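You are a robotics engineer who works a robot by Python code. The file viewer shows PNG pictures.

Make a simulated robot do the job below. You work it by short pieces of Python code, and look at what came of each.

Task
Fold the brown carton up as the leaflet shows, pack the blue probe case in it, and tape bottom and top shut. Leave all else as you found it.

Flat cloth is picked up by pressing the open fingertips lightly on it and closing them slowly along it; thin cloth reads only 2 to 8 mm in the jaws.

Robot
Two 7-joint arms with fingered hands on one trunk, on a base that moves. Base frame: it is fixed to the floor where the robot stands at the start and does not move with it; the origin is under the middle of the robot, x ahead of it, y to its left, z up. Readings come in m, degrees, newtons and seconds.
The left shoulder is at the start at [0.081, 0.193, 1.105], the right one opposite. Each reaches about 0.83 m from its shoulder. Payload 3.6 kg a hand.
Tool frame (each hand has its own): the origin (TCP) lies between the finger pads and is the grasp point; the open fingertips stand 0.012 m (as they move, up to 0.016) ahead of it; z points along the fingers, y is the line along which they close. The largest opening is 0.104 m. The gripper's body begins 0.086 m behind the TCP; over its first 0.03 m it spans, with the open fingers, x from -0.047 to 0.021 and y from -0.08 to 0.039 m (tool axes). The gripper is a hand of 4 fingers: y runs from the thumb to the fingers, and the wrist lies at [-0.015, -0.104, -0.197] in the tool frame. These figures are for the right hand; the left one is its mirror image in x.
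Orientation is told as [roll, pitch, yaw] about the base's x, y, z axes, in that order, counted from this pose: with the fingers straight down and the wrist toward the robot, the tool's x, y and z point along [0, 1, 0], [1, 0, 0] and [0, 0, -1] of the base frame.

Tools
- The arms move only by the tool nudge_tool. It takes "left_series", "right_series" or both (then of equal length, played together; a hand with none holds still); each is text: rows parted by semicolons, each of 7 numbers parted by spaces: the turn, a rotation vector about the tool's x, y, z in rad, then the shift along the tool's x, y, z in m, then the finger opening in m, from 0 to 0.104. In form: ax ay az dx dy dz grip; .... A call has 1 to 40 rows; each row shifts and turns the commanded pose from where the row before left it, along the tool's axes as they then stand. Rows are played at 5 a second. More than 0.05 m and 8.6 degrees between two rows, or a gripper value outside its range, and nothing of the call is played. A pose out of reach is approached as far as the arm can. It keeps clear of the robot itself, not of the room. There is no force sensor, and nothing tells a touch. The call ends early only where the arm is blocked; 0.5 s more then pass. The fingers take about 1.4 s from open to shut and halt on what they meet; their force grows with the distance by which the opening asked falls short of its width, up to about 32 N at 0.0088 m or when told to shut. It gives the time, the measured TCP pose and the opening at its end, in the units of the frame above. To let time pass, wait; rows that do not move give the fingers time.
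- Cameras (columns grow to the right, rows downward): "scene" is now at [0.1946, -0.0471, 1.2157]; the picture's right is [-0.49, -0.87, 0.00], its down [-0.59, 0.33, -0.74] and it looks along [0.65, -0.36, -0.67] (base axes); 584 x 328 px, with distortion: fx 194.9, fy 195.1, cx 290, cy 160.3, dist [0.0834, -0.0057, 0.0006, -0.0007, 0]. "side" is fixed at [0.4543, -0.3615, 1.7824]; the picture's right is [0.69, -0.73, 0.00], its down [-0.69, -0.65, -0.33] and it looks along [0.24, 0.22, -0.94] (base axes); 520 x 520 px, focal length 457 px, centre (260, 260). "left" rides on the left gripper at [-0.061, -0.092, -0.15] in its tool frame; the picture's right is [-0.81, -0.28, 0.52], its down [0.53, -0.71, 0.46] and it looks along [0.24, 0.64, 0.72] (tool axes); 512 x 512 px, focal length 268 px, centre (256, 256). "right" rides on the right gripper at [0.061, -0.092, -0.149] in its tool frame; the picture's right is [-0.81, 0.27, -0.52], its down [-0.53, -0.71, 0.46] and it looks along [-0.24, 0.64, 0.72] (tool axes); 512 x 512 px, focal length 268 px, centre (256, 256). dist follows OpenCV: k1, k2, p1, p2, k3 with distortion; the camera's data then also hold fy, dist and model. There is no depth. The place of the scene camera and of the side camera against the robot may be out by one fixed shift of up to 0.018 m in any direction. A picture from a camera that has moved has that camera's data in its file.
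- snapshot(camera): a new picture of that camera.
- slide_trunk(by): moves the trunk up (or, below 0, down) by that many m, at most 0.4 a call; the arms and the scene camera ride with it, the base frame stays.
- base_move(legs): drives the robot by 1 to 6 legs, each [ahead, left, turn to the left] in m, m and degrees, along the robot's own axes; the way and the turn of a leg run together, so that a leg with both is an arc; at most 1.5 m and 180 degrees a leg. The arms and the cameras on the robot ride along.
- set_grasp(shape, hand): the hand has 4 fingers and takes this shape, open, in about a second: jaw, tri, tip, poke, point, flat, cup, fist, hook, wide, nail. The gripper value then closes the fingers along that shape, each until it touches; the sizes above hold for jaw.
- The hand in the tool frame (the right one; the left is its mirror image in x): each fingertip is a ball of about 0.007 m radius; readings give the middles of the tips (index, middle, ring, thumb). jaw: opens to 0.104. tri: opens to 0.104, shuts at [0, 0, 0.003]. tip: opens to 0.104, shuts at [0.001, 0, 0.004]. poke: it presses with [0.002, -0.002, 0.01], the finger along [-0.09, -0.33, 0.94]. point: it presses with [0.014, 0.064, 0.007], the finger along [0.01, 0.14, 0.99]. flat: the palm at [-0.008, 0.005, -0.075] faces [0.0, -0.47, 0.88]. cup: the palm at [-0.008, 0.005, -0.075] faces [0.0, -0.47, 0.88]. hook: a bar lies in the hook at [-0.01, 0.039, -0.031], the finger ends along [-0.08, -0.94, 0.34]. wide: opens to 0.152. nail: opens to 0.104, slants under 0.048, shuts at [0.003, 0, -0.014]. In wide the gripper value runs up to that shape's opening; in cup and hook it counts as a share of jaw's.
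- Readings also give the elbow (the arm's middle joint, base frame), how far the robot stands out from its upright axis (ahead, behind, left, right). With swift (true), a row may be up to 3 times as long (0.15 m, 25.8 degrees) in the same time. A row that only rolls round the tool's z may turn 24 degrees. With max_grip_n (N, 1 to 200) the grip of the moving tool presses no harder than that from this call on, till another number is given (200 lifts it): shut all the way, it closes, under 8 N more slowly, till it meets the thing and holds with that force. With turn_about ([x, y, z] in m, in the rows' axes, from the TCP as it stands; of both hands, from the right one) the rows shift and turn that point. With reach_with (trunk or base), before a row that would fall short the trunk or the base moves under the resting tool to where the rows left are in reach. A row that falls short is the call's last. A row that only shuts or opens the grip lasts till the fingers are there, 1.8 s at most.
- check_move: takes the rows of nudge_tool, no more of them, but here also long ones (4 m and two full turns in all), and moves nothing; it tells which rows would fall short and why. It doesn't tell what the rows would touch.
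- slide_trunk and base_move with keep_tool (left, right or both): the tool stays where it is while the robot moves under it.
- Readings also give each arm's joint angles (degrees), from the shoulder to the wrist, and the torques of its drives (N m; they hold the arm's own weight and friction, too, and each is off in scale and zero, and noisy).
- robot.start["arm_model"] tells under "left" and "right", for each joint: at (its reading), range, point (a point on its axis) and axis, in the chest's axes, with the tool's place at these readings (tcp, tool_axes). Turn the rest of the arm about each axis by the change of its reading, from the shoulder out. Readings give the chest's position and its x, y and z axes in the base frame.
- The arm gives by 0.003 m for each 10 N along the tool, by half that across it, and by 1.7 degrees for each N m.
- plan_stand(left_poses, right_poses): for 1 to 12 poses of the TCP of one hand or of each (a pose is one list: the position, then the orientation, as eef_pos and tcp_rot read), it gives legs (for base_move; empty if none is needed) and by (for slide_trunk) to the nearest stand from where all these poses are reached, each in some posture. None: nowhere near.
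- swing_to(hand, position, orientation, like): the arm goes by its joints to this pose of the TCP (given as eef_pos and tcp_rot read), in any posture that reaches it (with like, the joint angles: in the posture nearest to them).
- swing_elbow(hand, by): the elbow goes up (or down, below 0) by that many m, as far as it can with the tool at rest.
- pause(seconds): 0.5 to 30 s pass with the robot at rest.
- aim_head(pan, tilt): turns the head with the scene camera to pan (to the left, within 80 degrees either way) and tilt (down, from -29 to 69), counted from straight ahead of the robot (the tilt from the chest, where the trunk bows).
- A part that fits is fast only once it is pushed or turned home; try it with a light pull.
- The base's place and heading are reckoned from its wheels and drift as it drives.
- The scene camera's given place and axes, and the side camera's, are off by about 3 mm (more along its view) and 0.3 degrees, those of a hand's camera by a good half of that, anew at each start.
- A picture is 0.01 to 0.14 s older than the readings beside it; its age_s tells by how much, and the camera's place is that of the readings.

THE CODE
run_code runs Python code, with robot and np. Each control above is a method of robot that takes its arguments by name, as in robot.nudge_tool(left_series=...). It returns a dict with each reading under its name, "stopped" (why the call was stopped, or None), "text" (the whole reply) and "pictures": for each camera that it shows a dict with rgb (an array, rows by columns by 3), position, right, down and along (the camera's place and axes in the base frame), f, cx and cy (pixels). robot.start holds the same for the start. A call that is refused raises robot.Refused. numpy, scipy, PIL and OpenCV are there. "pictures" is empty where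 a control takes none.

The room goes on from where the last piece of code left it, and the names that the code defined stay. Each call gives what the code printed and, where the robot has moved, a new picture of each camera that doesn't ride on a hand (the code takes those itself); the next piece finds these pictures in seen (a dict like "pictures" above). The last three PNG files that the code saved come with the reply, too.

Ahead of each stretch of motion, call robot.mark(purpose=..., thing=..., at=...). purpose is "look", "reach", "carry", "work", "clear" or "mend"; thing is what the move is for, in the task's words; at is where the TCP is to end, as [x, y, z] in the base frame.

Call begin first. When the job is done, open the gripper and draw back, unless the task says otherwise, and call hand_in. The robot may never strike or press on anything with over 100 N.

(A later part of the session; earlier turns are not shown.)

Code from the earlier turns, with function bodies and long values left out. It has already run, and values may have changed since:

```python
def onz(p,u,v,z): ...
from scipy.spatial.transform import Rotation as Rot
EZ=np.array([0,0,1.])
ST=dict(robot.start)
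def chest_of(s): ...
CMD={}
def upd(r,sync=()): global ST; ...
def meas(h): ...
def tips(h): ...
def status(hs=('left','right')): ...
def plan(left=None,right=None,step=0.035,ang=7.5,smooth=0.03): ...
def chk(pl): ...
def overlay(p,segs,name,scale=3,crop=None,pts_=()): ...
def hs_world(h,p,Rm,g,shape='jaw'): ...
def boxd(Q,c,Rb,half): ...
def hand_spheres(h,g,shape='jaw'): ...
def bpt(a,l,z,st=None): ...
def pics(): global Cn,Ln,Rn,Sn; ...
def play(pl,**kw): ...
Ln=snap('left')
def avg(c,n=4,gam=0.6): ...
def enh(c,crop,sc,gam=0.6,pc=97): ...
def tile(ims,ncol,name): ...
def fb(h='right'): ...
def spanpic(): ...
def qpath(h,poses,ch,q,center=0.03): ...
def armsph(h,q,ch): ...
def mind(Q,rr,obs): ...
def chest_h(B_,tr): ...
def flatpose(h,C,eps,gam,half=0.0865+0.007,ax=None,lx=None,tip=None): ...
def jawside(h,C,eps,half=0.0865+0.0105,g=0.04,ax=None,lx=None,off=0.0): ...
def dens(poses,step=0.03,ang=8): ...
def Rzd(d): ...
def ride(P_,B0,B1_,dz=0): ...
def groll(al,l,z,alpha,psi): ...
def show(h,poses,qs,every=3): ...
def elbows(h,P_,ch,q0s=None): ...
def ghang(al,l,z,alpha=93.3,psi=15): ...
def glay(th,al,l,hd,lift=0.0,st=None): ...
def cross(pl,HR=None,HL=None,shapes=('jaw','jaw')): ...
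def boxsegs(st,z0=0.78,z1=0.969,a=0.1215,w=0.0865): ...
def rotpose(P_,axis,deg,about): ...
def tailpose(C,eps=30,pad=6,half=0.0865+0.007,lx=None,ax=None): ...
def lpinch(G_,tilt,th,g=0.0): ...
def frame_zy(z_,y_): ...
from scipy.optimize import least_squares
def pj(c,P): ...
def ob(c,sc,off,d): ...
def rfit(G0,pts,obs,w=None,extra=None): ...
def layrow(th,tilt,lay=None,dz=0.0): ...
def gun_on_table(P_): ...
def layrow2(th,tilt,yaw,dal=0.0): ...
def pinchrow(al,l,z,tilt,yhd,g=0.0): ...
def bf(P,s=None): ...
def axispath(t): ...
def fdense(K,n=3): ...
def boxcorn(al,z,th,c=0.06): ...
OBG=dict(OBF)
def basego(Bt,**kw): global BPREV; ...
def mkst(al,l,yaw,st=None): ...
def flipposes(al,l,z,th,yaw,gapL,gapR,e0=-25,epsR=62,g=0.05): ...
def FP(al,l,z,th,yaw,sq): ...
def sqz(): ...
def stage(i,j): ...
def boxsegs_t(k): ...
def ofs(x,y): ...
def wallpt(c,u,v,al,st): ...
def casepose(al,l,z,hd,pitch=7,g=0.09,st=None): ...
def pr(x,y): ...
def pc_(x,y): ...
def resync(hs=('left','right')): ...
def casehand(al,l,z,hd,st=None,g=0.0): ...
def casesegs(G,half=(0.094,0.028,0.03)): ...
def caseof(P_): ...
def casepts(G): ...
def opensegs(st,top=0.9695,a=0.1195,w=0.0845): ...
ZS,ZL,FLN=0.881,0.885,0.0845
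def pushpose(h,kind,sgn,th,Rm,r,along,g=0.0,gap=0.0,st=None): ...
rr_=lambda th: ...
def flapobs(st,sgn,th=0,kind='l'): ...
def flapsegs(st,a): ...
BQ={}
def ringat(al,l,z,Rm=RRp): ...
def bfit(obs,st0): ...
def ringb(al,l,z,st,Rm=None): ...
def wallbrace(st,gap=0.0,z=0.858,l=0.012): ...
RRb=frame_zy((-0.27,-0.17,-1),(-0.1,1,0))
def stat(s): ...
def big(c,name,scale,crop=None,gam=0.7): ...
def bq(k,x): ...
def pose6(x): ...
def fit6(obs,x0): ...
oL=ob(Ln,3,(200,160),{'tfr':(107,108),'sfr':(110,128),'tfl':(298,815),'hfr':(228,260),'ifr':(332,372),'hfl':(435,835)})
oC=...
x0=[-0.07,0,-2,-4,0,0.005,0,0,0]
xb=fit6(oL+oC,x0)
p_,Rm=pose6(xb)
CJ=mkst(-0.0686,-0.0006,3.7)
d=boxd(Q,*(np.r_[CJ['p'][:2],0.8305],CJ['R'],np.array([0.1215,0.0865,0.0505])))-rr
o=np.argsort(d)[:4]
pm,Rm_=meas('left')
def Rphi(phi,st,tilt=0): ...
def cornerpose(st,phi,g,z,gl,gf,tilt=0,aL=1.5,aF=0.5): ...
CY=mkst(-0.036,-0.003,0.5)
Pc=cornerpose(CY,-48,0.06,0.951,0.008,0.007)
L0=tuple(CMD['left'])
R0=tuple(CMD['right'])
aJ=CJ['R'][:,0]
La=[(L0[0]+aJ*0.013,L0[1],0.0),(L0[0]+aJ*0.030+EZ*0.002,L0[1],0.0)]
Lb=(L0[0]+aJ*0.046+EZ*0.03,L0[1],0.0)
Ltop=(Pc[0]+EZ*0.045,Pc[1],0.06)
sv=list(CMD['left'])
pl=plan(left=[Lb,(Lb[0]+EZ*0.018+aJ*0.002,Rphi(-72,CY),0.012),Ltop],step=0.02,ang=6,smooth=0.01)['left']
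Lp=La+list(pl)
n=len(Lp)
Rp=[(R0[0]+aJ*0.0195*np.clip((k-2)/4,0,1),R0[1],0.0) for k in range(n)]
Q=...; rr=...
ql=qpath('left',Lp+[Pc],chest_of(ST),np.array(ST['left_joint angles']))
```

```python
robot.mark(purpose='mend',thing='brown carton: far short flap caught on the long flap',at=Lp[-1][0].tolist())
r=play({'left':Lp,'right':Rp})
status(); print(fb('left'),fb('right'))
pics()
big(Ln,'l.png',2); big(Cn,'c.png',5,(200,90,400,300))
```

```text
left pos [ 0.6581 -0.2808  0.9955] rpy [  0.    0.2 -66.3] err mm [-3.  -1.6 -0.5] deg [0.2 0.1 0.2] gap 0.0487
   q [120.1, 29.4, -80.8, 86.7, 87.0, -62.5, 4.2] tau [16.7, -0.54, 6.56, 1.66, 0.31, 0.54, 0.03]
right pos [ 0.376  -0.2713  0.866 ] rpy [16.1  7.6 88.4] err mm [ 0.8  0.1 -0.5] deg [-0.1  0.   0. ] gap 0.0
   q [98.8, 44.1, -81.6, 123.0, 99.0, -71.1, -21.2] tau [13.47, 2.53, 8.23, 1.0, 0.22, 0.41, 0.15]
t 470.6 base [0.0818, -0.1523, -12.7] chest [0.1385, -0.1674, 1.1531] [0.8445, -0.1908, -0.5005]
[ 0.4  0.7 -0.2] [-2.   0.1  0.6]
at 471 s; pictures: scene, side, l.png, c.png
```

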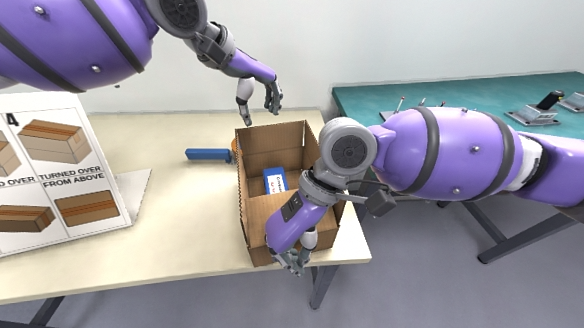

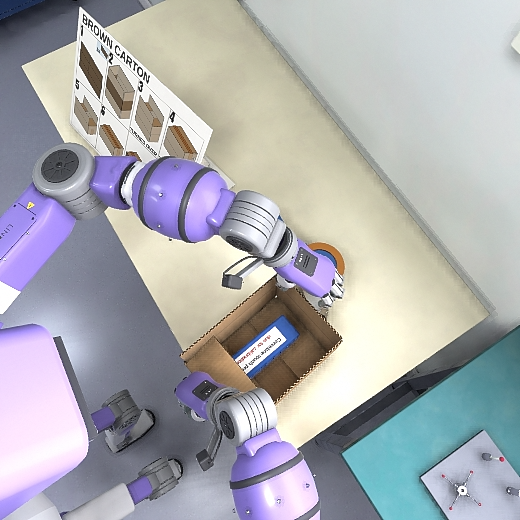

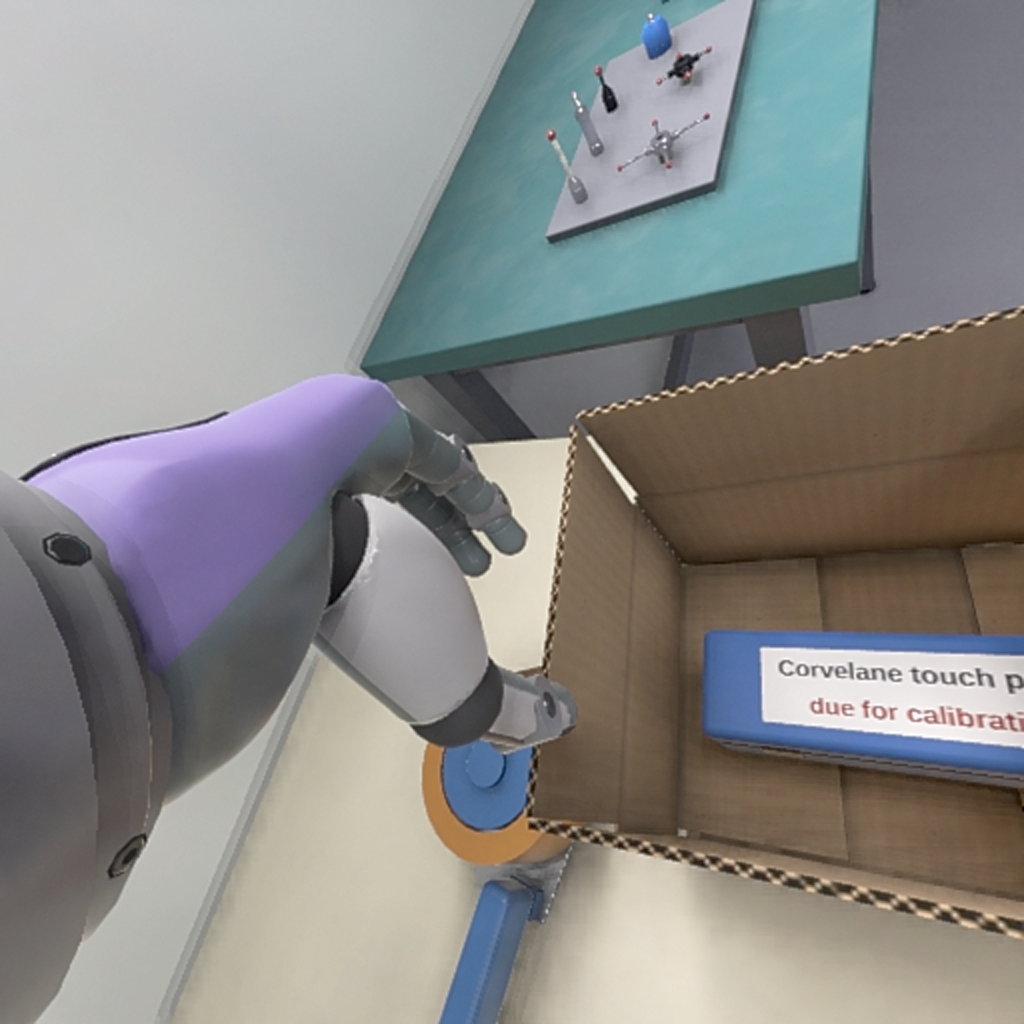

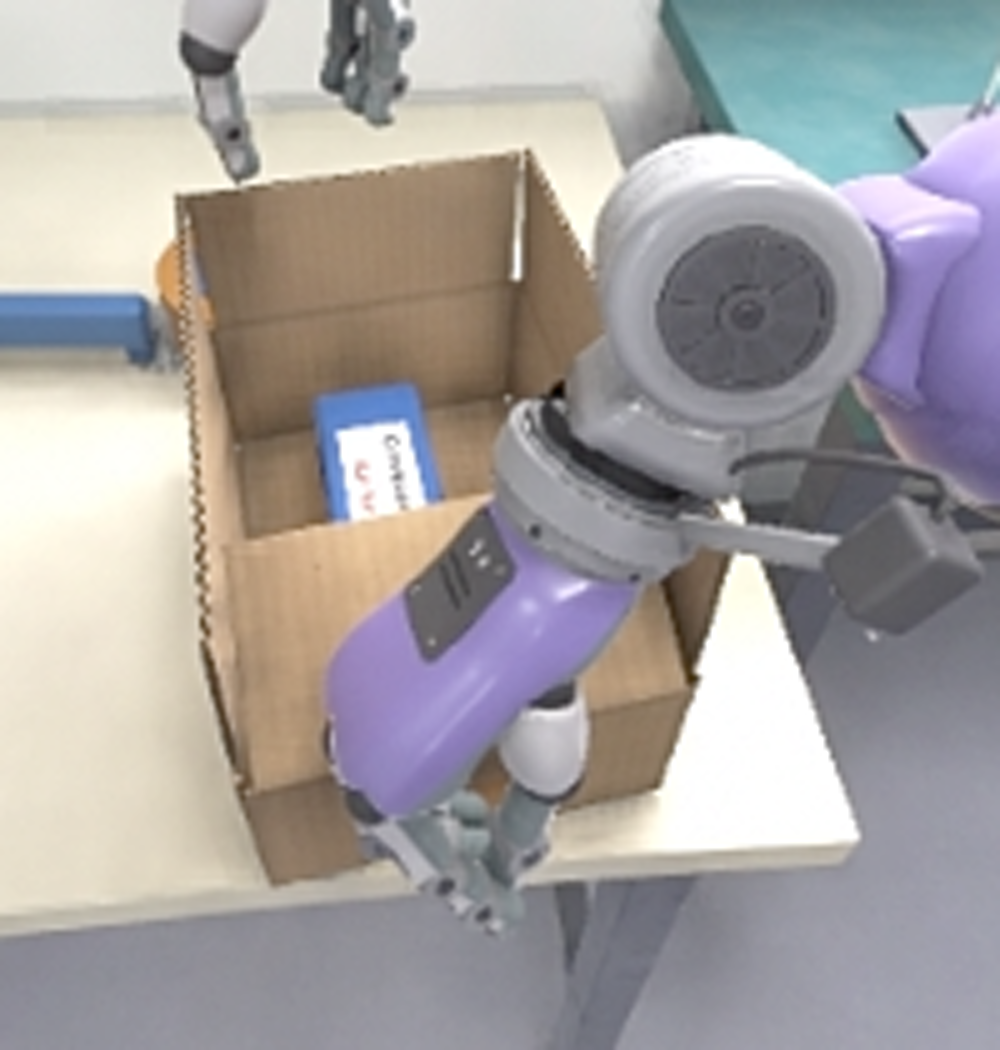

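```python
oL=ob(Ln,2,(0,0),{'tfr':(580,416),'sfr':(574,428),'sfl':(531,813),'tfl':(531,824),'hfr':(634,497),'ifr':(684,565),'ifl':(682,834)})
oC=ob(Cn,5,(200,90),{'tfl':(178,198),'tfr':(528,151),'hfr':(518,280),'ifl':(238,443),'ifr':(509,399),'hnl':(246,792),'bnl':(274,884),'hnr':(696,684),'bnr':(660,788),'tnl':(206,645)})
def fitf(obs,x0=(-0.035,0,2,1,1,0)):
    def mk(y): return np.array([y[0],y[1],y[2],0,0,0,y[3],y[4],y[5]])
    def rs(y):
        x=mk(y); p_,Rm=pose6(x); r_=[]
        for c,k,u,v in obs: r_+=list(pj(c,p_+Rm@bq(k,x))[0]-[u,v])
        return np.array(r_+list(0.02*np.array(y[3:])))
    so=least_squares(rs,x0,loss='soft_l1',x_scale=[.003,.003,1,1,1,1]); print(np.round(so.x,4),np.round(np.abs(so.fun).max(),1)); return so.x
y1=fitf(oL);y2=fitf(oC);y3=fitf(oL+oC)
La_=avg('left',4,0.7)
tile([enh(La_,(265,190,335,260),8,1,99),enh(La_,(245,375,315,445),8,1,99)],2,'t.png')
upd(robot.pause(seconds=0.5)) if False else None
print(ST['left_finger_gap'])
```

```text
[-0.0333 -0.0059  4.7066  0.8142  1.7235 -0.0217] 2.1
[-0.0322 -0.0017  4.099   0.6904  0.8079  0.    ] 1.8
[-0.0333 -0.0034  3.9073  1.0939  1.4899  0.0897] 2.3
0.0487
at 471 s; pictures: t.png
```

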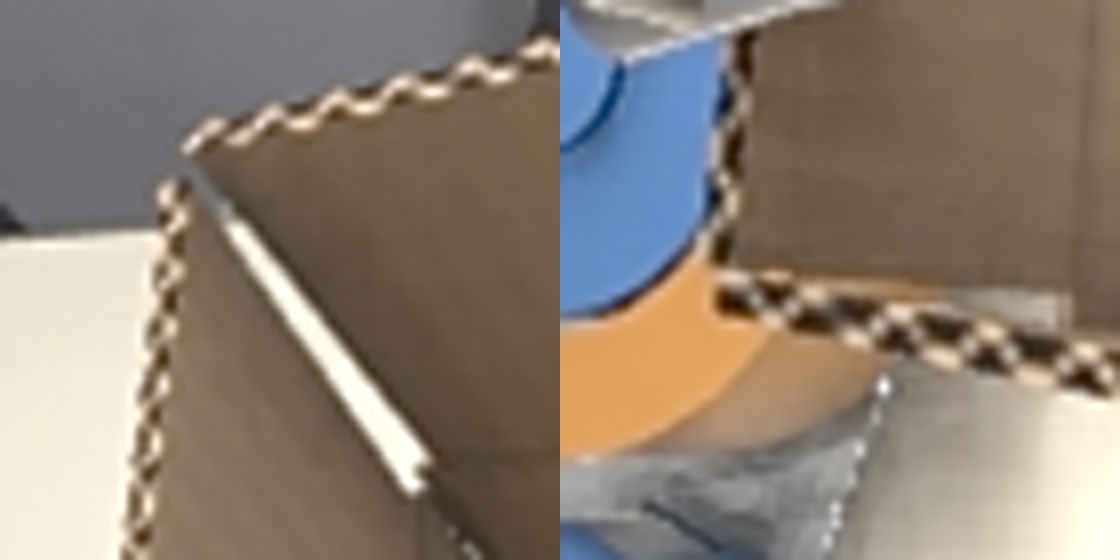

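```python
CY=mkst(-0.0333,-0.005,4.3)
ph,g=-48,0.056
P1=cornerpose(CY,ph,g,0.951,0.005,0.005,aL=1.0,aF=0)
aY,lY=CY['R'][:,0],CY['R'][:,1]
P0=(P1[0]+EZ*0.028,P1[1],g)
P2=(P1[0]+lY*0.0105-aY*0.003,P1[1],g)
P3=(P2[0]+lY*0.002-aY*0.007,P1[1],g)
P4=(P3[0]-aY*0.008,P1[1],g)
for P_ in (P0,P1,P2,P3,P4):
    Q,rr=hs_world('left',*P_); print(bf(P_[0],CY),mind(Q[15:],rr[15:],{'ff':flapobs(CY,1,0,'s'),'lf':flapobs(CY,1,1.0)}),mind(Q[:15],rr[:15],{'ff':flapobs(CY,1,0,'s')}))
print(bf(CMD['left'][0],CY))
robot.mark(purpose='work',thing='brown carton: far short top flap',at=P4[0].tolist())
r=play({'left':[P0,((P0[0]+P1[0])/2,P1[1],g),P1,P2,P3,P4]})
status(); print(fb('left'),fb('right'))
pics(); big(Ln,'l.png',2)
```

```text
[0.1197 0.0336 0.979 ] {'ff': 0.013, 'lf': 0.012} {'ff': 0.008}
[0.1197 0.0336 0.951 ] {'ff': 0.01, 'lf': 0.005} {'ff': 0.005}
[0.1167 0.0441 0.951 ] {'ff': 0.013, 'lf': -0.005} {'ff': 0.002}
[0.1097 0.0461 0.951 ] {'ff': 0.02, 'lf': -0.007} {'ff': -0.005}
[0.1017 0.0461 0.951 ] {'ff': 0.028, 'lf': -0.007} {'ff': -0.008}
[0.1193 0.0228 0.996 ]
left pos [ 0.6445 -0.2538  0.9501] rpy [  0.1   0.3 -62.3] err mm [-1.2  0.5 -0.9] deg [0.3 0.  0.4] gap 0.0559
   q [116.4, 35.4, -84.0, 95.9, 79.8, -58.1, 12.5] tau [15.6, -1.46, 6.18, 2.87, 0.73, 0.31, 0.04]
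right pos [ 0.3748 -0.2715  0.8642] rpy [16.1  7.5 88.5] err mm [-0.4 -0.1 -2.3] deg [-0.   0.   0.1] gap 0.0
   q [98.7, 44.1, -81.7, 123.1, 98.8, -71.0, -21.1] tau [13.77, 2.43, 8.3, 0.73, -0.02, 0.57, 0.1]
t 472.4 base [0.0819, -0.1523, -12.7] chest [0.1388, -0.1675, 1.1531] [0.8444, -0.1908, -0.5007]
[3.2 0.7 0.1] [-3.  -0.5  1.2]
at 472 s; pictures: scene, side, l.png
```

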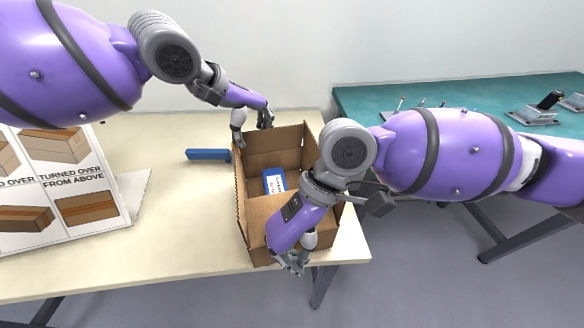

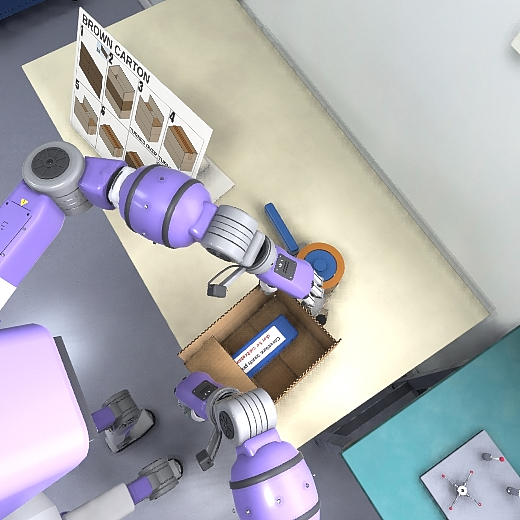

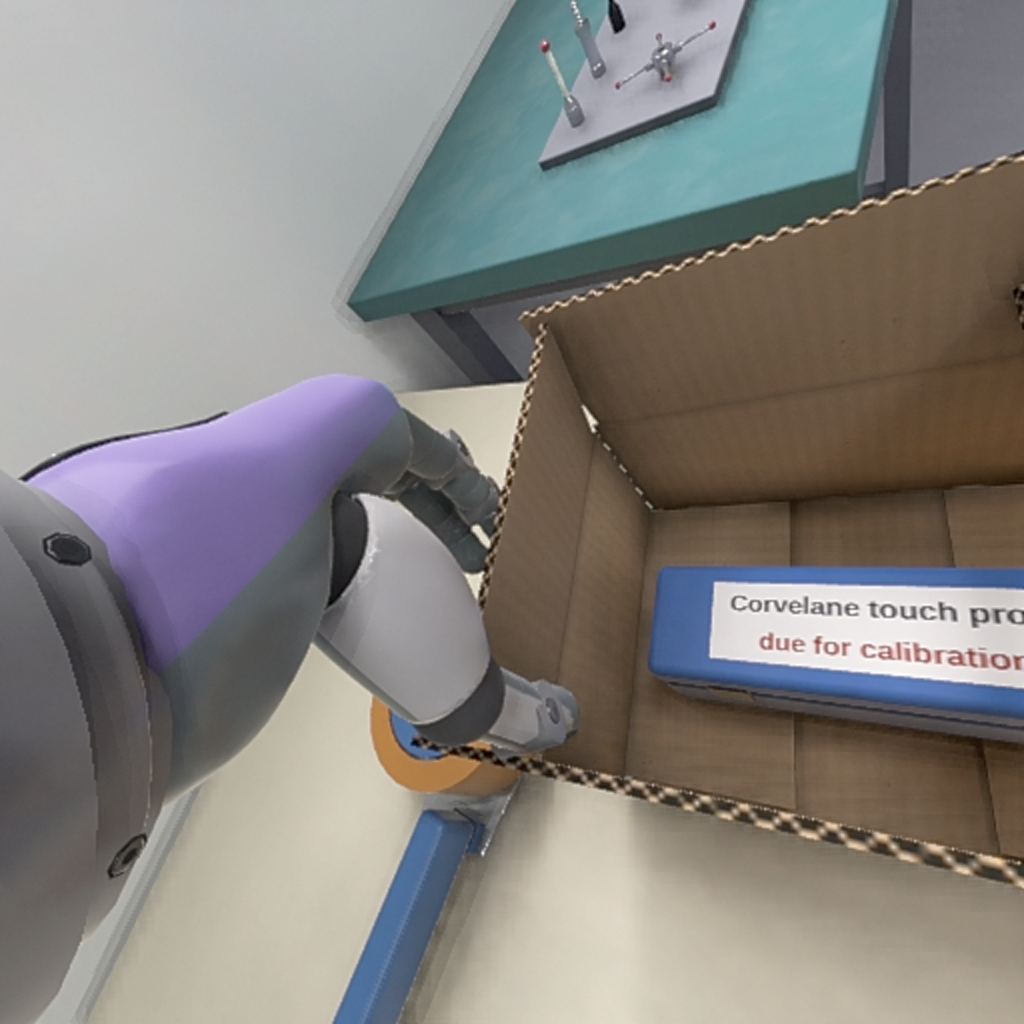

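```python
def foldpose(st,th,Rm,g,r,al_,gap=-0.0005):
    ax,lx=st['R'][:,0],st['R'][:,1]; a=np.radians(th)
    H0=np.r_[st['p'][:2],ZS]+ax*0.1195+lx*al_; u=np.cos(a)*EZ-np.sin(a)*ax; n=np.cos(a)*ax+np.sin(a)*EZ
    c_,r_=hand_spheres('left',g,'jaw'); Q=c_@Rm.T
    for d in np.arange(0.04,-0.01,-0.0005):
        p_=H0+u*r+n*d-Q[0]; X=Q[:15]+p_-H0; x,y=X@u,X@n
        if (np.hypot(x-np.clip(x,0,FLN),y)-r_[:15]-0.002).min()<=gap: break
    return (p_,Rm,g)
CY=mkst(-0.034,-0.004,4.3)
Rm=CMD['left'][1]; print(bf(tips('left'),CY))
ths=np.array([18,27,36,45,54,63,72,81,90,97,104,110.])
Lq=[foldpose(CY,t,Rm,g,0.066,np.interp(t,[10,27,60,105],[0.011,0.006,0.004,-0.022])) for t in ths]
ch=chest_of(ST); ql=qpath('left',Lq,ch,np.array(ST['left_joint angles']))
B=np.vstack([armsph('right',np.array(ST['right_joint angles']),ch)[0],hs_world('right',*CMD['right'])[0]]);rb=np.r_[armsph('right',np.array(ST['right_joint angles']),ch)[1],hs_world('right',*CMD['right'])[1]]
for P_,q,t in zip(Lq,ql,ths):
    Q,rr=hs_world('left',*P_); A=np.vstack([armsph('left',q[0],ch)[0],Q]);ra=np.r_[armsph('left',q[0],ch)[1],rr]
    print(t,bf(P_[0],CY),mind(A,ra,{'lf':flapobs(CY,1,1),'rf':flapobs(CY,-1,1),'nf':flapobs(CY,-1,60,'s')}),'thumb',mind(Q[15:],rr[15:],{'ff':flapobs(CY,1,t,'s')}),'R %.3f'%(np.linalg.norm(A[:,None]-B[None],axis=2)-ra[:,None]-rb[None]).min(),q[2])
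```

```text
[[0.1164 0.0127 0.9464]
 [0.1296 0.0226 0.9455]
 [0.144  0.0304 0.9497]
 [0.0819 0.0754 0.9476]]
18.0 [0.0932 0.0418 0.9504] {'lf': -0.003, 'rf': 0.075, 'nf': 0.115} thumb {'ff': 0.012} R 0.115 46.38120616803218
27.0 [0.0827 0.0392 0.9474] {'lf': -0.0, 'rf': 0.072, 'nf': 0.104} thumb {'ff': 0.011} R 0.108 43.86230178391409
36.0 [0.0736 0.0386 0.9434] {'lf': -0.002, 'rf': 0.071, 'nf': 0.095} thumb {'ff': 0.009} R 0.103 41.60183531069282
45.0 [0.0648 0.0381 0.9377] {'lf': -0.006, 'rf': 0.07, 'nf': 0.085} thumb {'ff': 0.006} R 0.099 39.493479742297225
54.0 [0.0568 0.0375 0.9303] {'lf': -0.006, 'rf': 0.07, 'nf': 0.076} thumb {'ff': 0.005} R 0.095 37.63650035902306
63.0 [0.0505 0.0354 0.9225] {'lf': -0.004, 'rf': 0.068, 'nf': 0.068} thumb {'ff': 0.005} R 0.088 36.41825305340714
72.0 [0.0453 0.0302 0.9135] {'lf': 0.001, 'rf': 0.063, 'nf': 0.06} thumb {'ff': 0.006} R 0.078 35.827773799522106
81.0 [0.0416 0.025  0.9037] {'lf': 0.007, 'rf': 0.058, 'nf': 0.053} thumb {'ff': 0.008} R 0.068 35.68641052430537
90.0 [0.0395 0.0198 0.8935] {'lf': 0.012, 'rf': 0.053, 'nf': 0.049} thumb {'ff': 0.009} R 0.059 36.01030432028513
97.0 [0.0388 0.0158 0.8869] {'lf': 0.01, 'rf': 0.049, 'nf': 0.048} thumb {'ff': 0.012} R 0.053 36.4881676214563
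104.0 [0.0387 0.0117 0.8802] {'lf': 0.008, 'rf': 0.045, 'nf': 0.048} thumb {'ff': 0.016} R 0.047 37.152663986394586
110.0 [0.0385 0.0112 0.8761] {'lf': 0.006, 'rf': 0.044, 'nf': 0.048} thumb {'ff': 0.021} R 0.046 37.35506715717298
at 472 s; pictures: none, as the robot has not moved
```

```python
Lq=[foldpose(CY,t,Rm,g,0.067,np.interp(t,[10,27,50,105],[0.011,0.004,-0.003,-0.023])) for t in ths]
robot.mark(purpose='work',thing='brown carton: far short top flap',at=Lq[-1][0].tolist())
r=play({'left':Lq[:5]})
f1,f2=fb('left'),fb('right'); print(f1,f2,np.round((meas('left')[0]-CMD['left'][0])*1000,1))
if np.linalg.norm(f1)<10 and not r.get('stopped'):
    r=play({'left':Lq[5:]})
status(); print(fb('left'),fb('right'))
pics(); big(Ln,'l.png',2)
```

```text
[3.8 0.6 1.7] [-5.3 -0.1  1. ] [-1.3  0.2  2.1]
left pos [ 0.5778 -0.285   0.8788] rpy [  0.3  -0.2 -62.5] err mm [-0.3 -1.7  3.1] deg [-0.  -0.4  0.2] gap 0.0554
   q [109.7, 33.3, -89.9, 107.2, 62.0, -54.1, 30.5] tau [12.24, -0.92, 4.34, 2.69, 0.26, 0.29, 0.11]
right pos [ 0.3739 -0.2704  0.8646] rpy [16.1  7.6 88.7] err mm [-1.3  1.  -1.9] deg [-0.1  0.   0.3] gap 0.0
   q [98.7, 44.1, -81.8, 123.1, 98.8, -71.0, -21.2] tau [14.11, 1.95, 8.85, 0.54, -0.05, 0.56, 0.1]
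t 475.7 base [0.0818, -0.1523, -12.7] chest [0.1386, -0.1668, 1.1529] [0.845, -0.191, -0.4995]
[0.7 2.2 5.4] [-3.7 -0.1 -0. ]
at 476 s; pictures: scene, side, l.png
```

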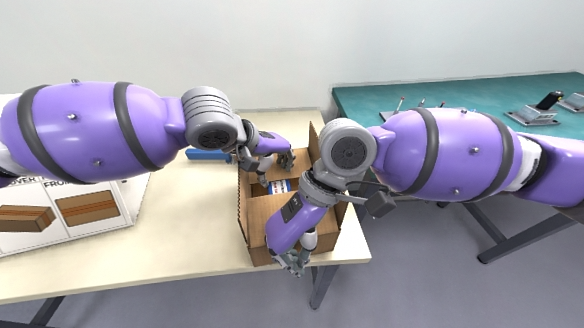

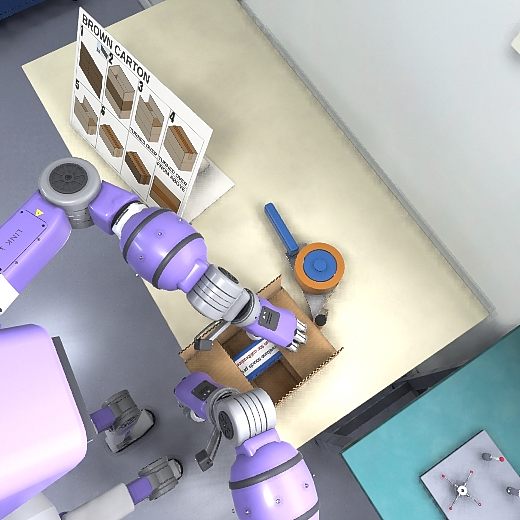

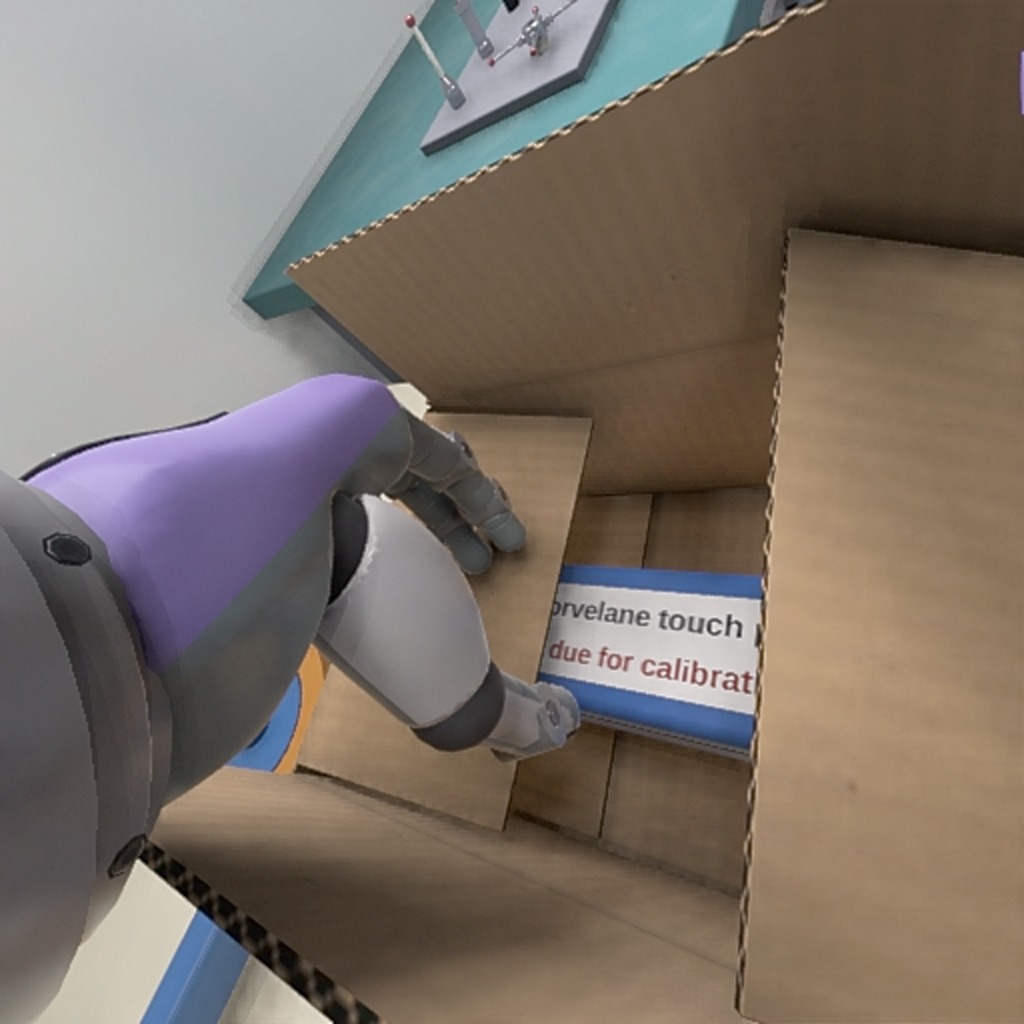

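```python
oL=ob(Ln,2,(0,0),{'tfr':(287,270),'sfr':(592,420),'sfl':(505,830),'hfr':(428,408),'hfl':(295,772),'tfl':(140,848)})
y1=fitf(oL,(-0.035,0,4,1,1,104))
def nfang(st,c,pts_):
    best=[]
    for th in np.arange(45,75,0.5):
        a=np.radians(th); P=[np.r_[st['p'][:2],0.78]+st['R']@np.array([-0.1195+FLN*np.sin(a),s*0.081,0.101+FLN*np.cos(a)]) for s in(-1,1)]
        best.append((np.abs(pj(c,np.array(P))-pts_).sum(),th))
    return min(best)
CY=mkst(*y1[:3]); print(nfang(CY,Ln,np.array([[789,229],[741,1018]])/2))
sg=boxsegs(CY,0.782,0.883,0.1195,0.0845)+flapsegs(CY,(y1[5],60,1,1))
overlay(Cn,sg,'c.png',scale=4,crop=(180,90,420,300)); overlay(Rn,sg,'r.png',scale=2)
```

```text
[ -0.0364  -0.0104   1.9028 -17.1789   2.1749 106.6737] 83.1
(np.float64(10.763960097810383), np.float64(59.5))
at 476 s; pictures: c.png, r.png
```

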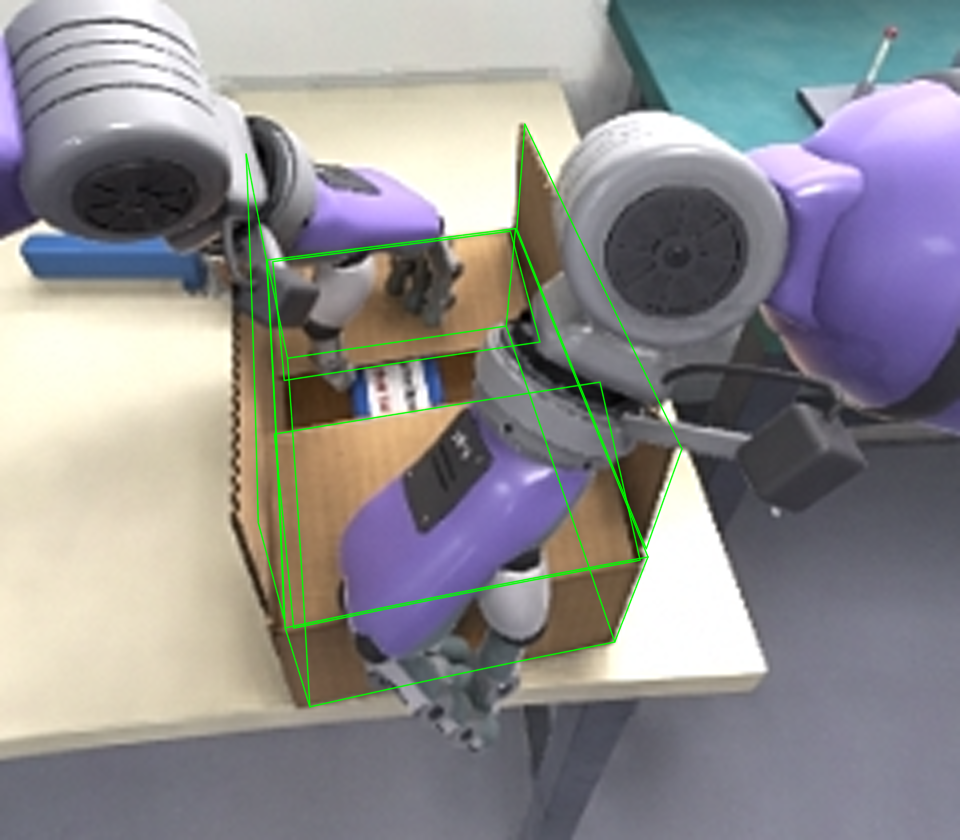

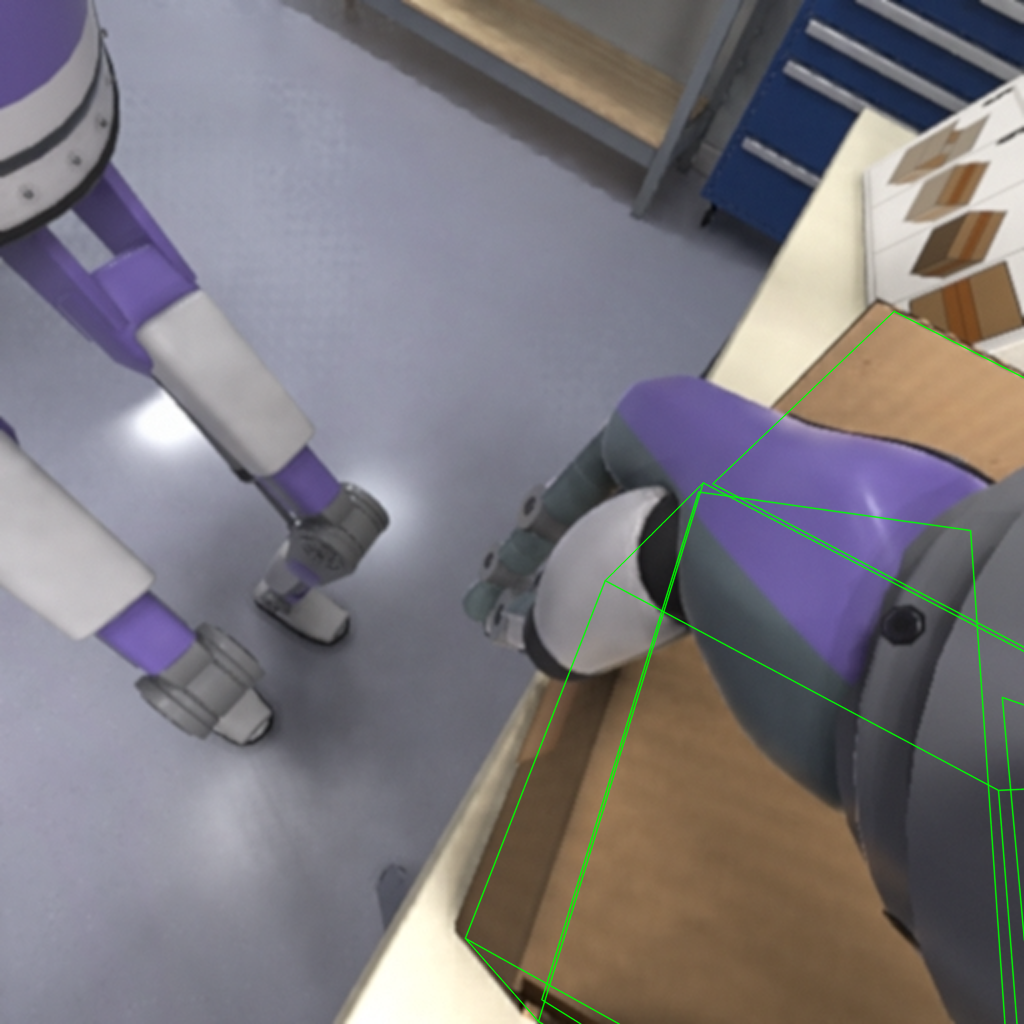

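```python
oC=ob(Cn,4,(180,90),{'hnl':(275,628),'bnl':(298,703),'hnr':(642,558),'bnr':(614,641),'tfr':(524,123),'hfr':(515,229),'tnl':(232,515)})
y1=fitf(oL[:5],(-0.035,0,4,1,1,104)); y2=fitf(oC,(-0.035,0,4,1,1,104)); y3=fitf(oL[:5]+oC,(-0.035,0,4,1,1,104))
oR=ob(Rn,2,(0,0),{'tnl':(877,300),'bnr':(457,927),'hnr':(520,990)}); y4=fitf(oR)
```

```text
[ -0.036   -0.0101   1.8263   0.       1.9892 106.8712] 4.2
[-0.034  -0.0079  1.1342 -2.7003  0.8826  0.    ] 1.5
[ -0.0355  -0.0091   1.3165  -3.7064   1.966  107.0765] 5.1
[-0.0419 -0.0073  1.4676  2.9081  0.      0.    ] 3.8
at 476 s; pictures: none, as the robot has not moved
```

```python
CY=mkst(-0.0355,-0.009,1.4)
print('plate',bf(onz(Sn,484,430,0.895)),bf(onz(Sn,421,477,0.895)))
def Rside(h,beta,st,yaw=0):
    s=1 if h=='right' else -1; b=np.radians(beta); Rb=st['R']@Rzd(yaw)
    return frame_zy(Rb@np.array([0,s*np.sin(b),-np.cos(b)]),Rb@np.array([0,s*np.cos(b),np.sin(b)]))
def B_(a,l,z): return bpt(a,l,z,CY)
print(bf(CMD['left'][0],CY),bf(CMD['right'][0],CY))
Wl=[(B_(0.040,0.010,0.905),Rphi(-44,CY),0.056),(B_(0.034,0.008,0.945),Rphi(-30,CY),0.08),(B_(0.004,0.020,0.949),Rphi(-3,CY),0.104),(B_(0.002,0.024,0.938),Rphi(0,CY),0.104)]
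Rr40=Rside('right',40,CY)
Rc=pushpose('right','l',-1,1.5,Rr40,0.066,0.005,st=CY,gap=0.006)
Wr=[(B_(-0.178,-0.035,0.877),CMD['right'][1],0.0),(B_(-0.176,-0.122,0.915),Rside('right',24,CY),0.0),(B_(-0.10,-0.132,0.945),Rside('right',36,CY),0.0),(Rc[0]-CY['R'][:,1]*0.012,Rr40,0.0),Rc]
pl=plan(left=Wl,right=Wr,step=0.035,ang=7,smooth=0.02)
Ldown=[(B_(0.002,0.024,z),Rphi(0,CY),0.104) for z in (0.92,0.90,0.884,0.872)]
Lp=list(pl['left'])+Ldown; Rp=list(pl['right'])+[Rc]*4
Rfold=[pushpose('right','l',-1,t,Rr40,0.066,0.005,st=CY,gap=-0.001) for t in (8,18,28,38,47,55,62)]
LpA=Lp+[Lp[-1]]*len(Rfold); RpA=Rp+Rfold
ch=chest_of(ST); ql=qpath('left',LpA,ch,np.array(ST['left_joint angles'])); qr=qpath('right',RpA,ch,np.array(ST['right_joint angles']))
def body(h,P_,q,ch,shape='jaw'):
    a=armsph(h,q,ch); b=hs_world(h,*P_,shape); return np.vstack([a[0],b[0]]),np.r_[a[1],b[1]]
def mutual(A,B): return float((np.linalg.norm(A[0][:,None]-B[0][None],axis=2)-A[1][:,None]-B[1][None]).min())
boxo=lambda st:(np.r_[st['p'][:2],0.8305],st['R'],np.array([0.1215,0.0865,0.0505]))
for k in range(len(LpA)):
    A=body('left',LpA[k],ql[k][0],ch); B=body('right',RpA[k],qr[k][0],ch); th=1.5 if k<len(Lp) else (8,18,28,38,47,55,62)[k-len(Lp)]
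    print(k,bf(LpA[k][0],CY),mind(*A,{'lf':flapobs(CY,1,1),'rf':flapobs(CY,-1,th),'nf':flapobs(CY,-1,60,'s'),'leaf':OBG['leaflet']}),int(ql[k][2]),'|',bf(RpA[k][0],CY),mind(*B,{'rf':flapobs(CY,-1,th),'box':boxo(CY),'teal':OBG['teal']}),int(qr[k][2]),'mut %.3f'%mutual(A,B))
show('right',RpA,qr,6)
```

```text
plate [ 0.2019 -0.3487  0.895 ] [ 0.0576 -0.3351  0.895 ]
[0.0386 0.017  0.8757] [-0.1639  0.0002  0.8665]
0 [0.0394 0.0127 0.8943] {'lf': 0.018, 'rf': 0.046, 'nf': 0.047, 'leaf': 0.186} 37 | [-0.1751 -0.0293  0.8755] {'rf': 0.005, 'box': 0.015, 'teal': 0.187} 17 mut 0.072
1 [0.0389 0.01   0.9103] {'lf': 0.024, 'rf': 0.044, 'nf': 0.049, 'leaf': 0.191} 36 | [-0.1777 -0.0479  0.8826] {'rf': -0.002, 'box': 0.02, 'teal': 0.187} 13 mut 0.100
2 [0.0375 0.0092 0.9218] {'lf': 0.025, 'rf': 0.043, 'nf': 0.047, 'leaf': 0.197} 34 | [-0.1774 -0.0623  0.8889] {'rf': 0.002, 'box': 0.022, 'teal': 0.18} 11 mut 0.110
3 [0.0358 0.0086 0.9327] {'lf': 0.026, 'rf': 0.043, 'nf': 0.043, 'leaf': 0.203} 33 | [-0.177  -0.0767  0.8952] {'rf': 0.005, 'box': 0.023, 'teal': 0.177} 10 mut 0.121
4 [0.0337 0.0086 0.9414] {'lf': 0.028, 'rf': 0.045, 'nf': 0.039, 'leaf': 0.206} 32 | [-0.1767 -0.0911  0.9015] {'rf': 0.013, 'box': 0.026, 'teal': 0.177} 9 mut 0.133
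5 [0.0303 0.0095 0.9454] {'lf': 0.03, 'rf': 0.048, 'nf': 0.035, 'leaf': 0.209} 30 | [-0.1764 -0.1055  0.9078] {'rf': 0.018, 'box': 0.034, 'teal': 0.181} 10 mut 0.145
6 [0.0261 0.0112 0.9461] {'lf': 0.031, 'rf': 0.051, 'nf': 0.029, 'leaf': 0.211} 29 | [-0.1731 -0.1189  0.9147] {'rf': 0.025, 'box': 0.045, 'teal': 0.183} 11 mut 0.153
7 [0.0218 0.0129 0.9466] {'lf': 0.032, 'rf': 0.055, 'nf': 0.023, 'leaf': 0.214} 27 | [-0.1465 -0.1259  0.9267] {'rf': 0.025, 'box': 0.051, 'teal': 0.16} 14 mut 0.147
8 [0.0176 0.0146 0.9472] {'lf': 0.033, 'rf': 0.059, 'nf': 0.018, 'leaf': 0.217} 26 | [-0.1162 -0.1298  0.9386] {'rf': 0.027, 'box': 0.061, 'teal': 0.141} 25 mut 0.139
9 [0.0134 0.0162 0.9477] {'lf': 0.035, 'rf': 0.063, 'nf': 0.015, 'leaf': 0.22} 25 | [-0.0843 -0.1299  0.9456] {'rf': 0.029, 'box': 0.067, 'teal': 0.119} 32 mut 0.131
10 [0.0091 0.0179 0.9483] {'lf': 0.036, 'rf': 0.068, 'nf': 0.013, 'leaf': 0.223} 24 | [-0.0518 -0.1259  0.9471] {'rf': 0.025, 'box': 0.066, 'teal': 0.1} 34 mut 0.121
11 [0.0051 0.0202 0.9465] {'lf': 0.037, 'rf': 0.073, 'nf': 0.012, 'leaf': 0.225} 23 | [-0.0194 -0.1218  0.9486] {'rf': 0.021, 'box': 0.065, 'teal': 0.087} 33 mut 0.112
12 [0.002 0.024 0.938] {'lf': 0.028, 'rf': 0.08, 'nf': 0.006, 'leaf': 0.225} 23 | [ 0.005  -0.1067  0.9496] {'rf': 0.006, 'box': 0.059, 'teal': 0.092} 34 mut 0.096
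13 [0.002 0.024 0.92 ] {'lf': 0.026, 'rf': 0.08, 'nf': -0.009, 'leaf': 0.217} 23 | [ 0.005  -0.1067  0.9496] {'rf': 0.006, 'box': 0.059, 'teal': 0.092} 34 mut 0.093
14 [0.002 0.024 0.9  ] {'lf': 0.018, 'rf': 0.081, 'nf': -0.009, 'leaf': 0.209} 24 | [ 0.005  -0.1067  0.9496] {'rf': 0.006, 'box': 0.059, 'teal': 0.092} 34 mut 0.092
15 [0.002 0.024 0.884] {'lf': 0.013, 'rf': 0.072, 'nf': -0.014, 'leaf': 0.202} 24 | [ 0.005  -0.1067  0.9496] {'rf': 0.006, 'box': 0.059, 'teal': 0.092} 34 mut 0.091
16 [0.002 0.024 0.872] {'lf': 0.007, 'rf': 0.063, 'nf': -0.005, 'leaf': 0.197} 25 | [ 0.005  -0.1067  0.9496] {'rf': 0.006, 'box': 0.059, 'teal': 0.092} 34 mut 0.091
17 [0.002 0.024 0.872] {'lf': 0.007, 'rf': 0.057, 'nf': -0.005, 'leaf': 0.197} 25 | [ 0.005  -0.0921  0.95  ] {'rf': -0.001, 'box': 0.056, 'teal': 0.092} 35 mut 0.076
18 [0.002 0.024 0.872] {'lf': 0.007, 'rf': 0.052, 'nf': -0.005, 'leaf': 0.197} 25 | [ 0.005  -0.0803  0.9492] {'rf': -0.001, 'box': 0.054, 'teal': 0.091} 36 mut 0.065
19 [0.002 0.024 0.872] {'lf': 0.007, 'rf': 0.042, 'nf': -0.005, 'leaf': 0.197} 25 | [ 0.005  -0.0686  0.9466] {'rf': -0.001, 'box': 0.051, 'teal': 0.09} 38 mut 0.054
20 [0.002 0.024 0.872] {'lf': 0.007, 'rf': 0.031, 'nf': -0.005, 'leaf': 0.197} 25 | [ 0.005  -0.0573  0.9423] {'rf': -0.001, 'box': 0.047, 'teal': 0.088} 39 mut 0.042
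21 [0.002 0.024 0.872] {'lf': 0.007, 'rf': 0.022, 'nf': -0.005, 'leaf': 0.197} 25 | [ 0.005  -0.0475  0.9371] {'rf': -0.001, 'box': 0.042, 'teal': 0.085} 40 mut 0.032
22 [0.002 0.024 0.872] {'lf': 0.007, 'rf': 0.017, 'nf': -0.005, 'leaf': 0.197} 25 | [ 0.005  -0.0389  0.9309] {'rf': -0.001, 'box': 0.036, 'teal': 0.081} 41 mut 0.024
23 [0.002 0.024 0.872] {'lf': 0.007, 'rf': 0.011, 'nf': -0.005, 'leaf': 0.197} 25 | [ 0.005  -0.033   0.9264] {'rf': -0.001, 'box': 0.031, 'teal': 0.077} 41 mut 0.020
right 0 [-0.21  -0.042  0.876] e 0.000 m 17 [ 96  50 -77 127 100 -74 -23] el [-0.25 -0.37  1.06] wr [-0.13 -0.11  1.07]
right 6 [-0.206 -0.132  0.915] e 0.000 m 11 [101  93 -92 132 139 -43 -80] el [-0.45 -0.46  1.14] wr [-0.21 -0.31  1.05]
right 12 [-0.028 -0.116  0.95 ] e 0.000 m 34 [ 58  39 -10  94 115 -81 -63] el [-0.31 -0.34  0.94] wr [-0.04 -0.32  1.03]
right 18 [-0.028 -0.089  0.949] e 0.000 m 36 [ 58  37 -12  97 112 -78 -61] el [-0.31 -0.33  0.93] wr [-0.04 -0.3   1.03]
right 23 [-0.03  -0.042  0.926] e 0.000 m 41 [ 56  33 -16  99 107 -73 -60] el [-0.31 -0.31  0.92] wr [-0.04 -0.25  1.01]
at 476 s; pictures: none, as the robot has not moved
```

```python
Wr=[(B_(-0.186,-0.022,0.874),RRb@np.eye(3),0.0),(B_(-0.186,-0.075,0.893),Rside('right',10,CY)@Rot.from_euler('y',0,degrees=True).as_matrix(),0.0),(B_(-0.165,-0.125,0.922),Rside('right',26,CY),0.0),(B_(-0.09,-0.132,0.946),Rside('right',37,CY),0.0),(Rc[0]-CY['R'][:,1]*0.012,Rr40,0.0),Rc]
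def mixR(A,B,s): return (Rot.from_rotvec(Rot.from_matrix(B@A.T).as_rotvec()*s)).as_matrix()@A
Wr[1]=(Wr[1][0],mixR(RRb,Wr[2][1],0.45),0.0)
Wl[-1]=(B_(0.002,0.022,0.938),Rphi(0,CY),0.104)
pl=plan(left=Wl,right=Wr,step=0.035,ang=7,smooth=0.02)
ql=qpath('left',pl['left'],ch,np.array(ST['left_joint angles'])); qr=qpath('right',pl['right'],ch,np.array(ST['right_joint angles']))
res=[]
for k in range(len(ql)):
    A=body('left',pl['left'][k],ql[k][0],ch); B=body('right',pl['right'][k],qr[k][0],ch)
    res.append((mind(*B,{'rf':flapobs(CY,-1,1.5)})['rf'],int(qr[k][2]),round(mutual(A,B),3)))
print(res)
ok=chk(pl)
if ok and min(x[0] for x in res)>0.004:
    robot.mark(purpose='reach',thing='brown carton: short top flaps and right long flap',at=Wl[-1][0].tolist())
    r=play(pl); status(); print(fb('left'),fb('right'))
    pics()
    sg=boxsegs(CY,0.782,0.883,0.1195,0.0845)+flapsegs(CY,(56,60,1,1.5))
    overlay(Ln,sg,'l.png',scale=2); overlay(Rn,sg,'r.png',scale=2)
```

```text
[(0.006, 15, 0.074), (0.004, 11, 0.104), (0.01, 9, 0.117), (0.013, 9, 0.129), (0.017, 10, 0.138), (0.017, 12, 0.147), (0.024, 16, 0.149), (0.027, 23, 0.142), (0.03, 31, 0.133), (0.026, 34, 0.123), (0.021, 33, 0.113), (0.006, 34, 0.094)]
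check 12 rows: every row is in reach
left fingertips at the last pose, as now bent (base frame): [[0.572, -0.291, 0.933], [0.577, -0.275, 0.933], [0.582, -0.258, 0.937], [0.506, -0.263, 0.934]]
right fingertips at the last pose, as now bent (base frame): [[0.522, -0.394, 0.947], [0.54, -0.403, 0.948], [0.554, -0.406, 0.951], [0.53, -0.4, 0.948]]
at 476 s; pictures: scene, side
```

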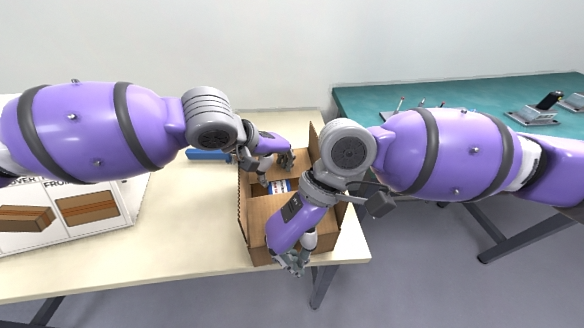

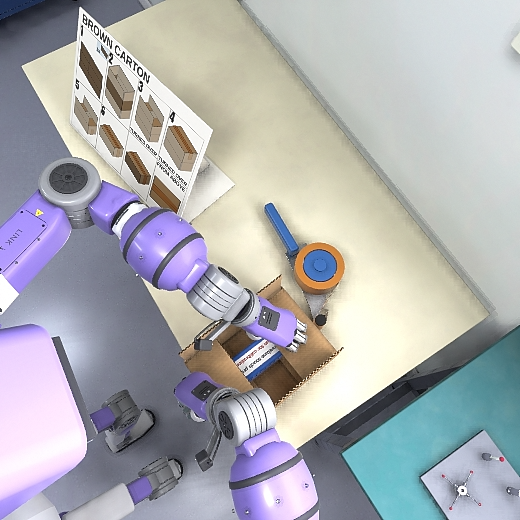

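```python
Wr=[(B_(-0.182,-0.012,0.897),RRb,0.0),(B_(-0.182,-0.065,0.925),None,0.0),(B_(-0.16,-0.122,0.94),Rside('right',26,CY),0.0),(B_(-0.085,-0.132,0.948),Rside('right',37,CY),0.0),(Rc[0]-CY['R'][:,1]*0.012,Rr40,0.0),Rc]
Wr[1]=(Wr[1][0],mixR(RRb,Wr[2][1],0.4),0.0)
pl=plan(left=Wl,right=Wr,step=0.035,ang=7,smooth=0.02)
ql=qpath('left',pl['left'],ch,np.array(ST['left_joint angles'])); qr=qpath('right',pl['right'],ch,np.array(ST['right_joint angles']))
res=[]
for k in range(len(ql)):
    A=body('left',pl['left'][k],ql[k][0],ch); B=body('right',pl['right'][k],qr[k][0],ch)
    res.append((mind(*B,{'rf':flapobs(CY,-1,1.5)})['rf'],int(qr[k][2]),round(mutual(A,B),3)))
print(res)
ok=chk(pl)
if ok and min(x[0] for x in res[:-1])>0.011:
    robot.mark(purpose='reach',thing='brown carton: short top flaps and right long flap',at=Wl[-1][0].tolist())
    r=play(pl); status(); print(fb('left'),fb('right'))
    pics()
    sg=boxsegs(CY,0.782,0.883,0.1195,0.0845)+flapsegs(CY,(56,60,1,1.5))
    overlay(Ln,sg,'l.png',scale=2); overlay(Rn,sg,'r.png',scale=2)
```

```text
[(0.028, 16, 0.056), (0.025, 11, 0.078), (0.031, 9, 0.089), (0.029, 8, 0.103), (0.016, 9, 0.115), (0.012, 11, 0.127), (0.023, 14, 0.136), (0.025, 22, 0.135), (0.029, 31, 0.131), (0.026, 34, 0.123), (0.021, 33, 0.112), (0.006, 34, 0.094)]
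check 12 rows: every row is in reach
left fingertips at the last pose, as now bent (base frame): [[0.572, -0.291, 0.933], [0.577, -0.275, 0.933], [0.582, -0.258, 0.937], [0.506, -0.263, 0.934]]
right fingertips at the last pose, as now bent (base frame): [[0.522, -0.394, 0.947], [0.539, -0.403, 0.947], [0.554, -0.406, 0.951], [0.529, -0.4, 0.948]]
left pos [ 0.5401 -0.2754  0.9382] rpy [  0.1  -0.1 -17.6] err mm [-2.4 -2.2  0.2] deg [ 0.1 -0.1  0. ] gap 0.1003
   q [117.2, 24.6, -88.4, 120.6, 50.9, -92.2, 89.7] tau [14.62, -0.72, 5.35, 1.86, -0.26, -0.12, -0.03]
right pos [ 0.527  -0.4007  0.9495] rpy [  0.1 -39.9  72.5] err mm [-0.3  0.3 -0.1] deg [-0.1  0.1  0.2] gap 0.0
   q [84.7, 62.6, -61.9, 93.8, 150.5, -57.8, -85.0] tau [12.89, 7.66, 9.52, 1.45, 1.14, 0.19, 0.07]
t 478.7 base [0.0818, -0.1523, -12.7] chest [0.138, -0.1678, 1.1525] [0.8441, -0.1907, -0.5011]
[ 1.1 -1.  -0.4] [ 0.1  1.  -1.3]
at 479 s; pictures: scene, side, l.png, r.png
```

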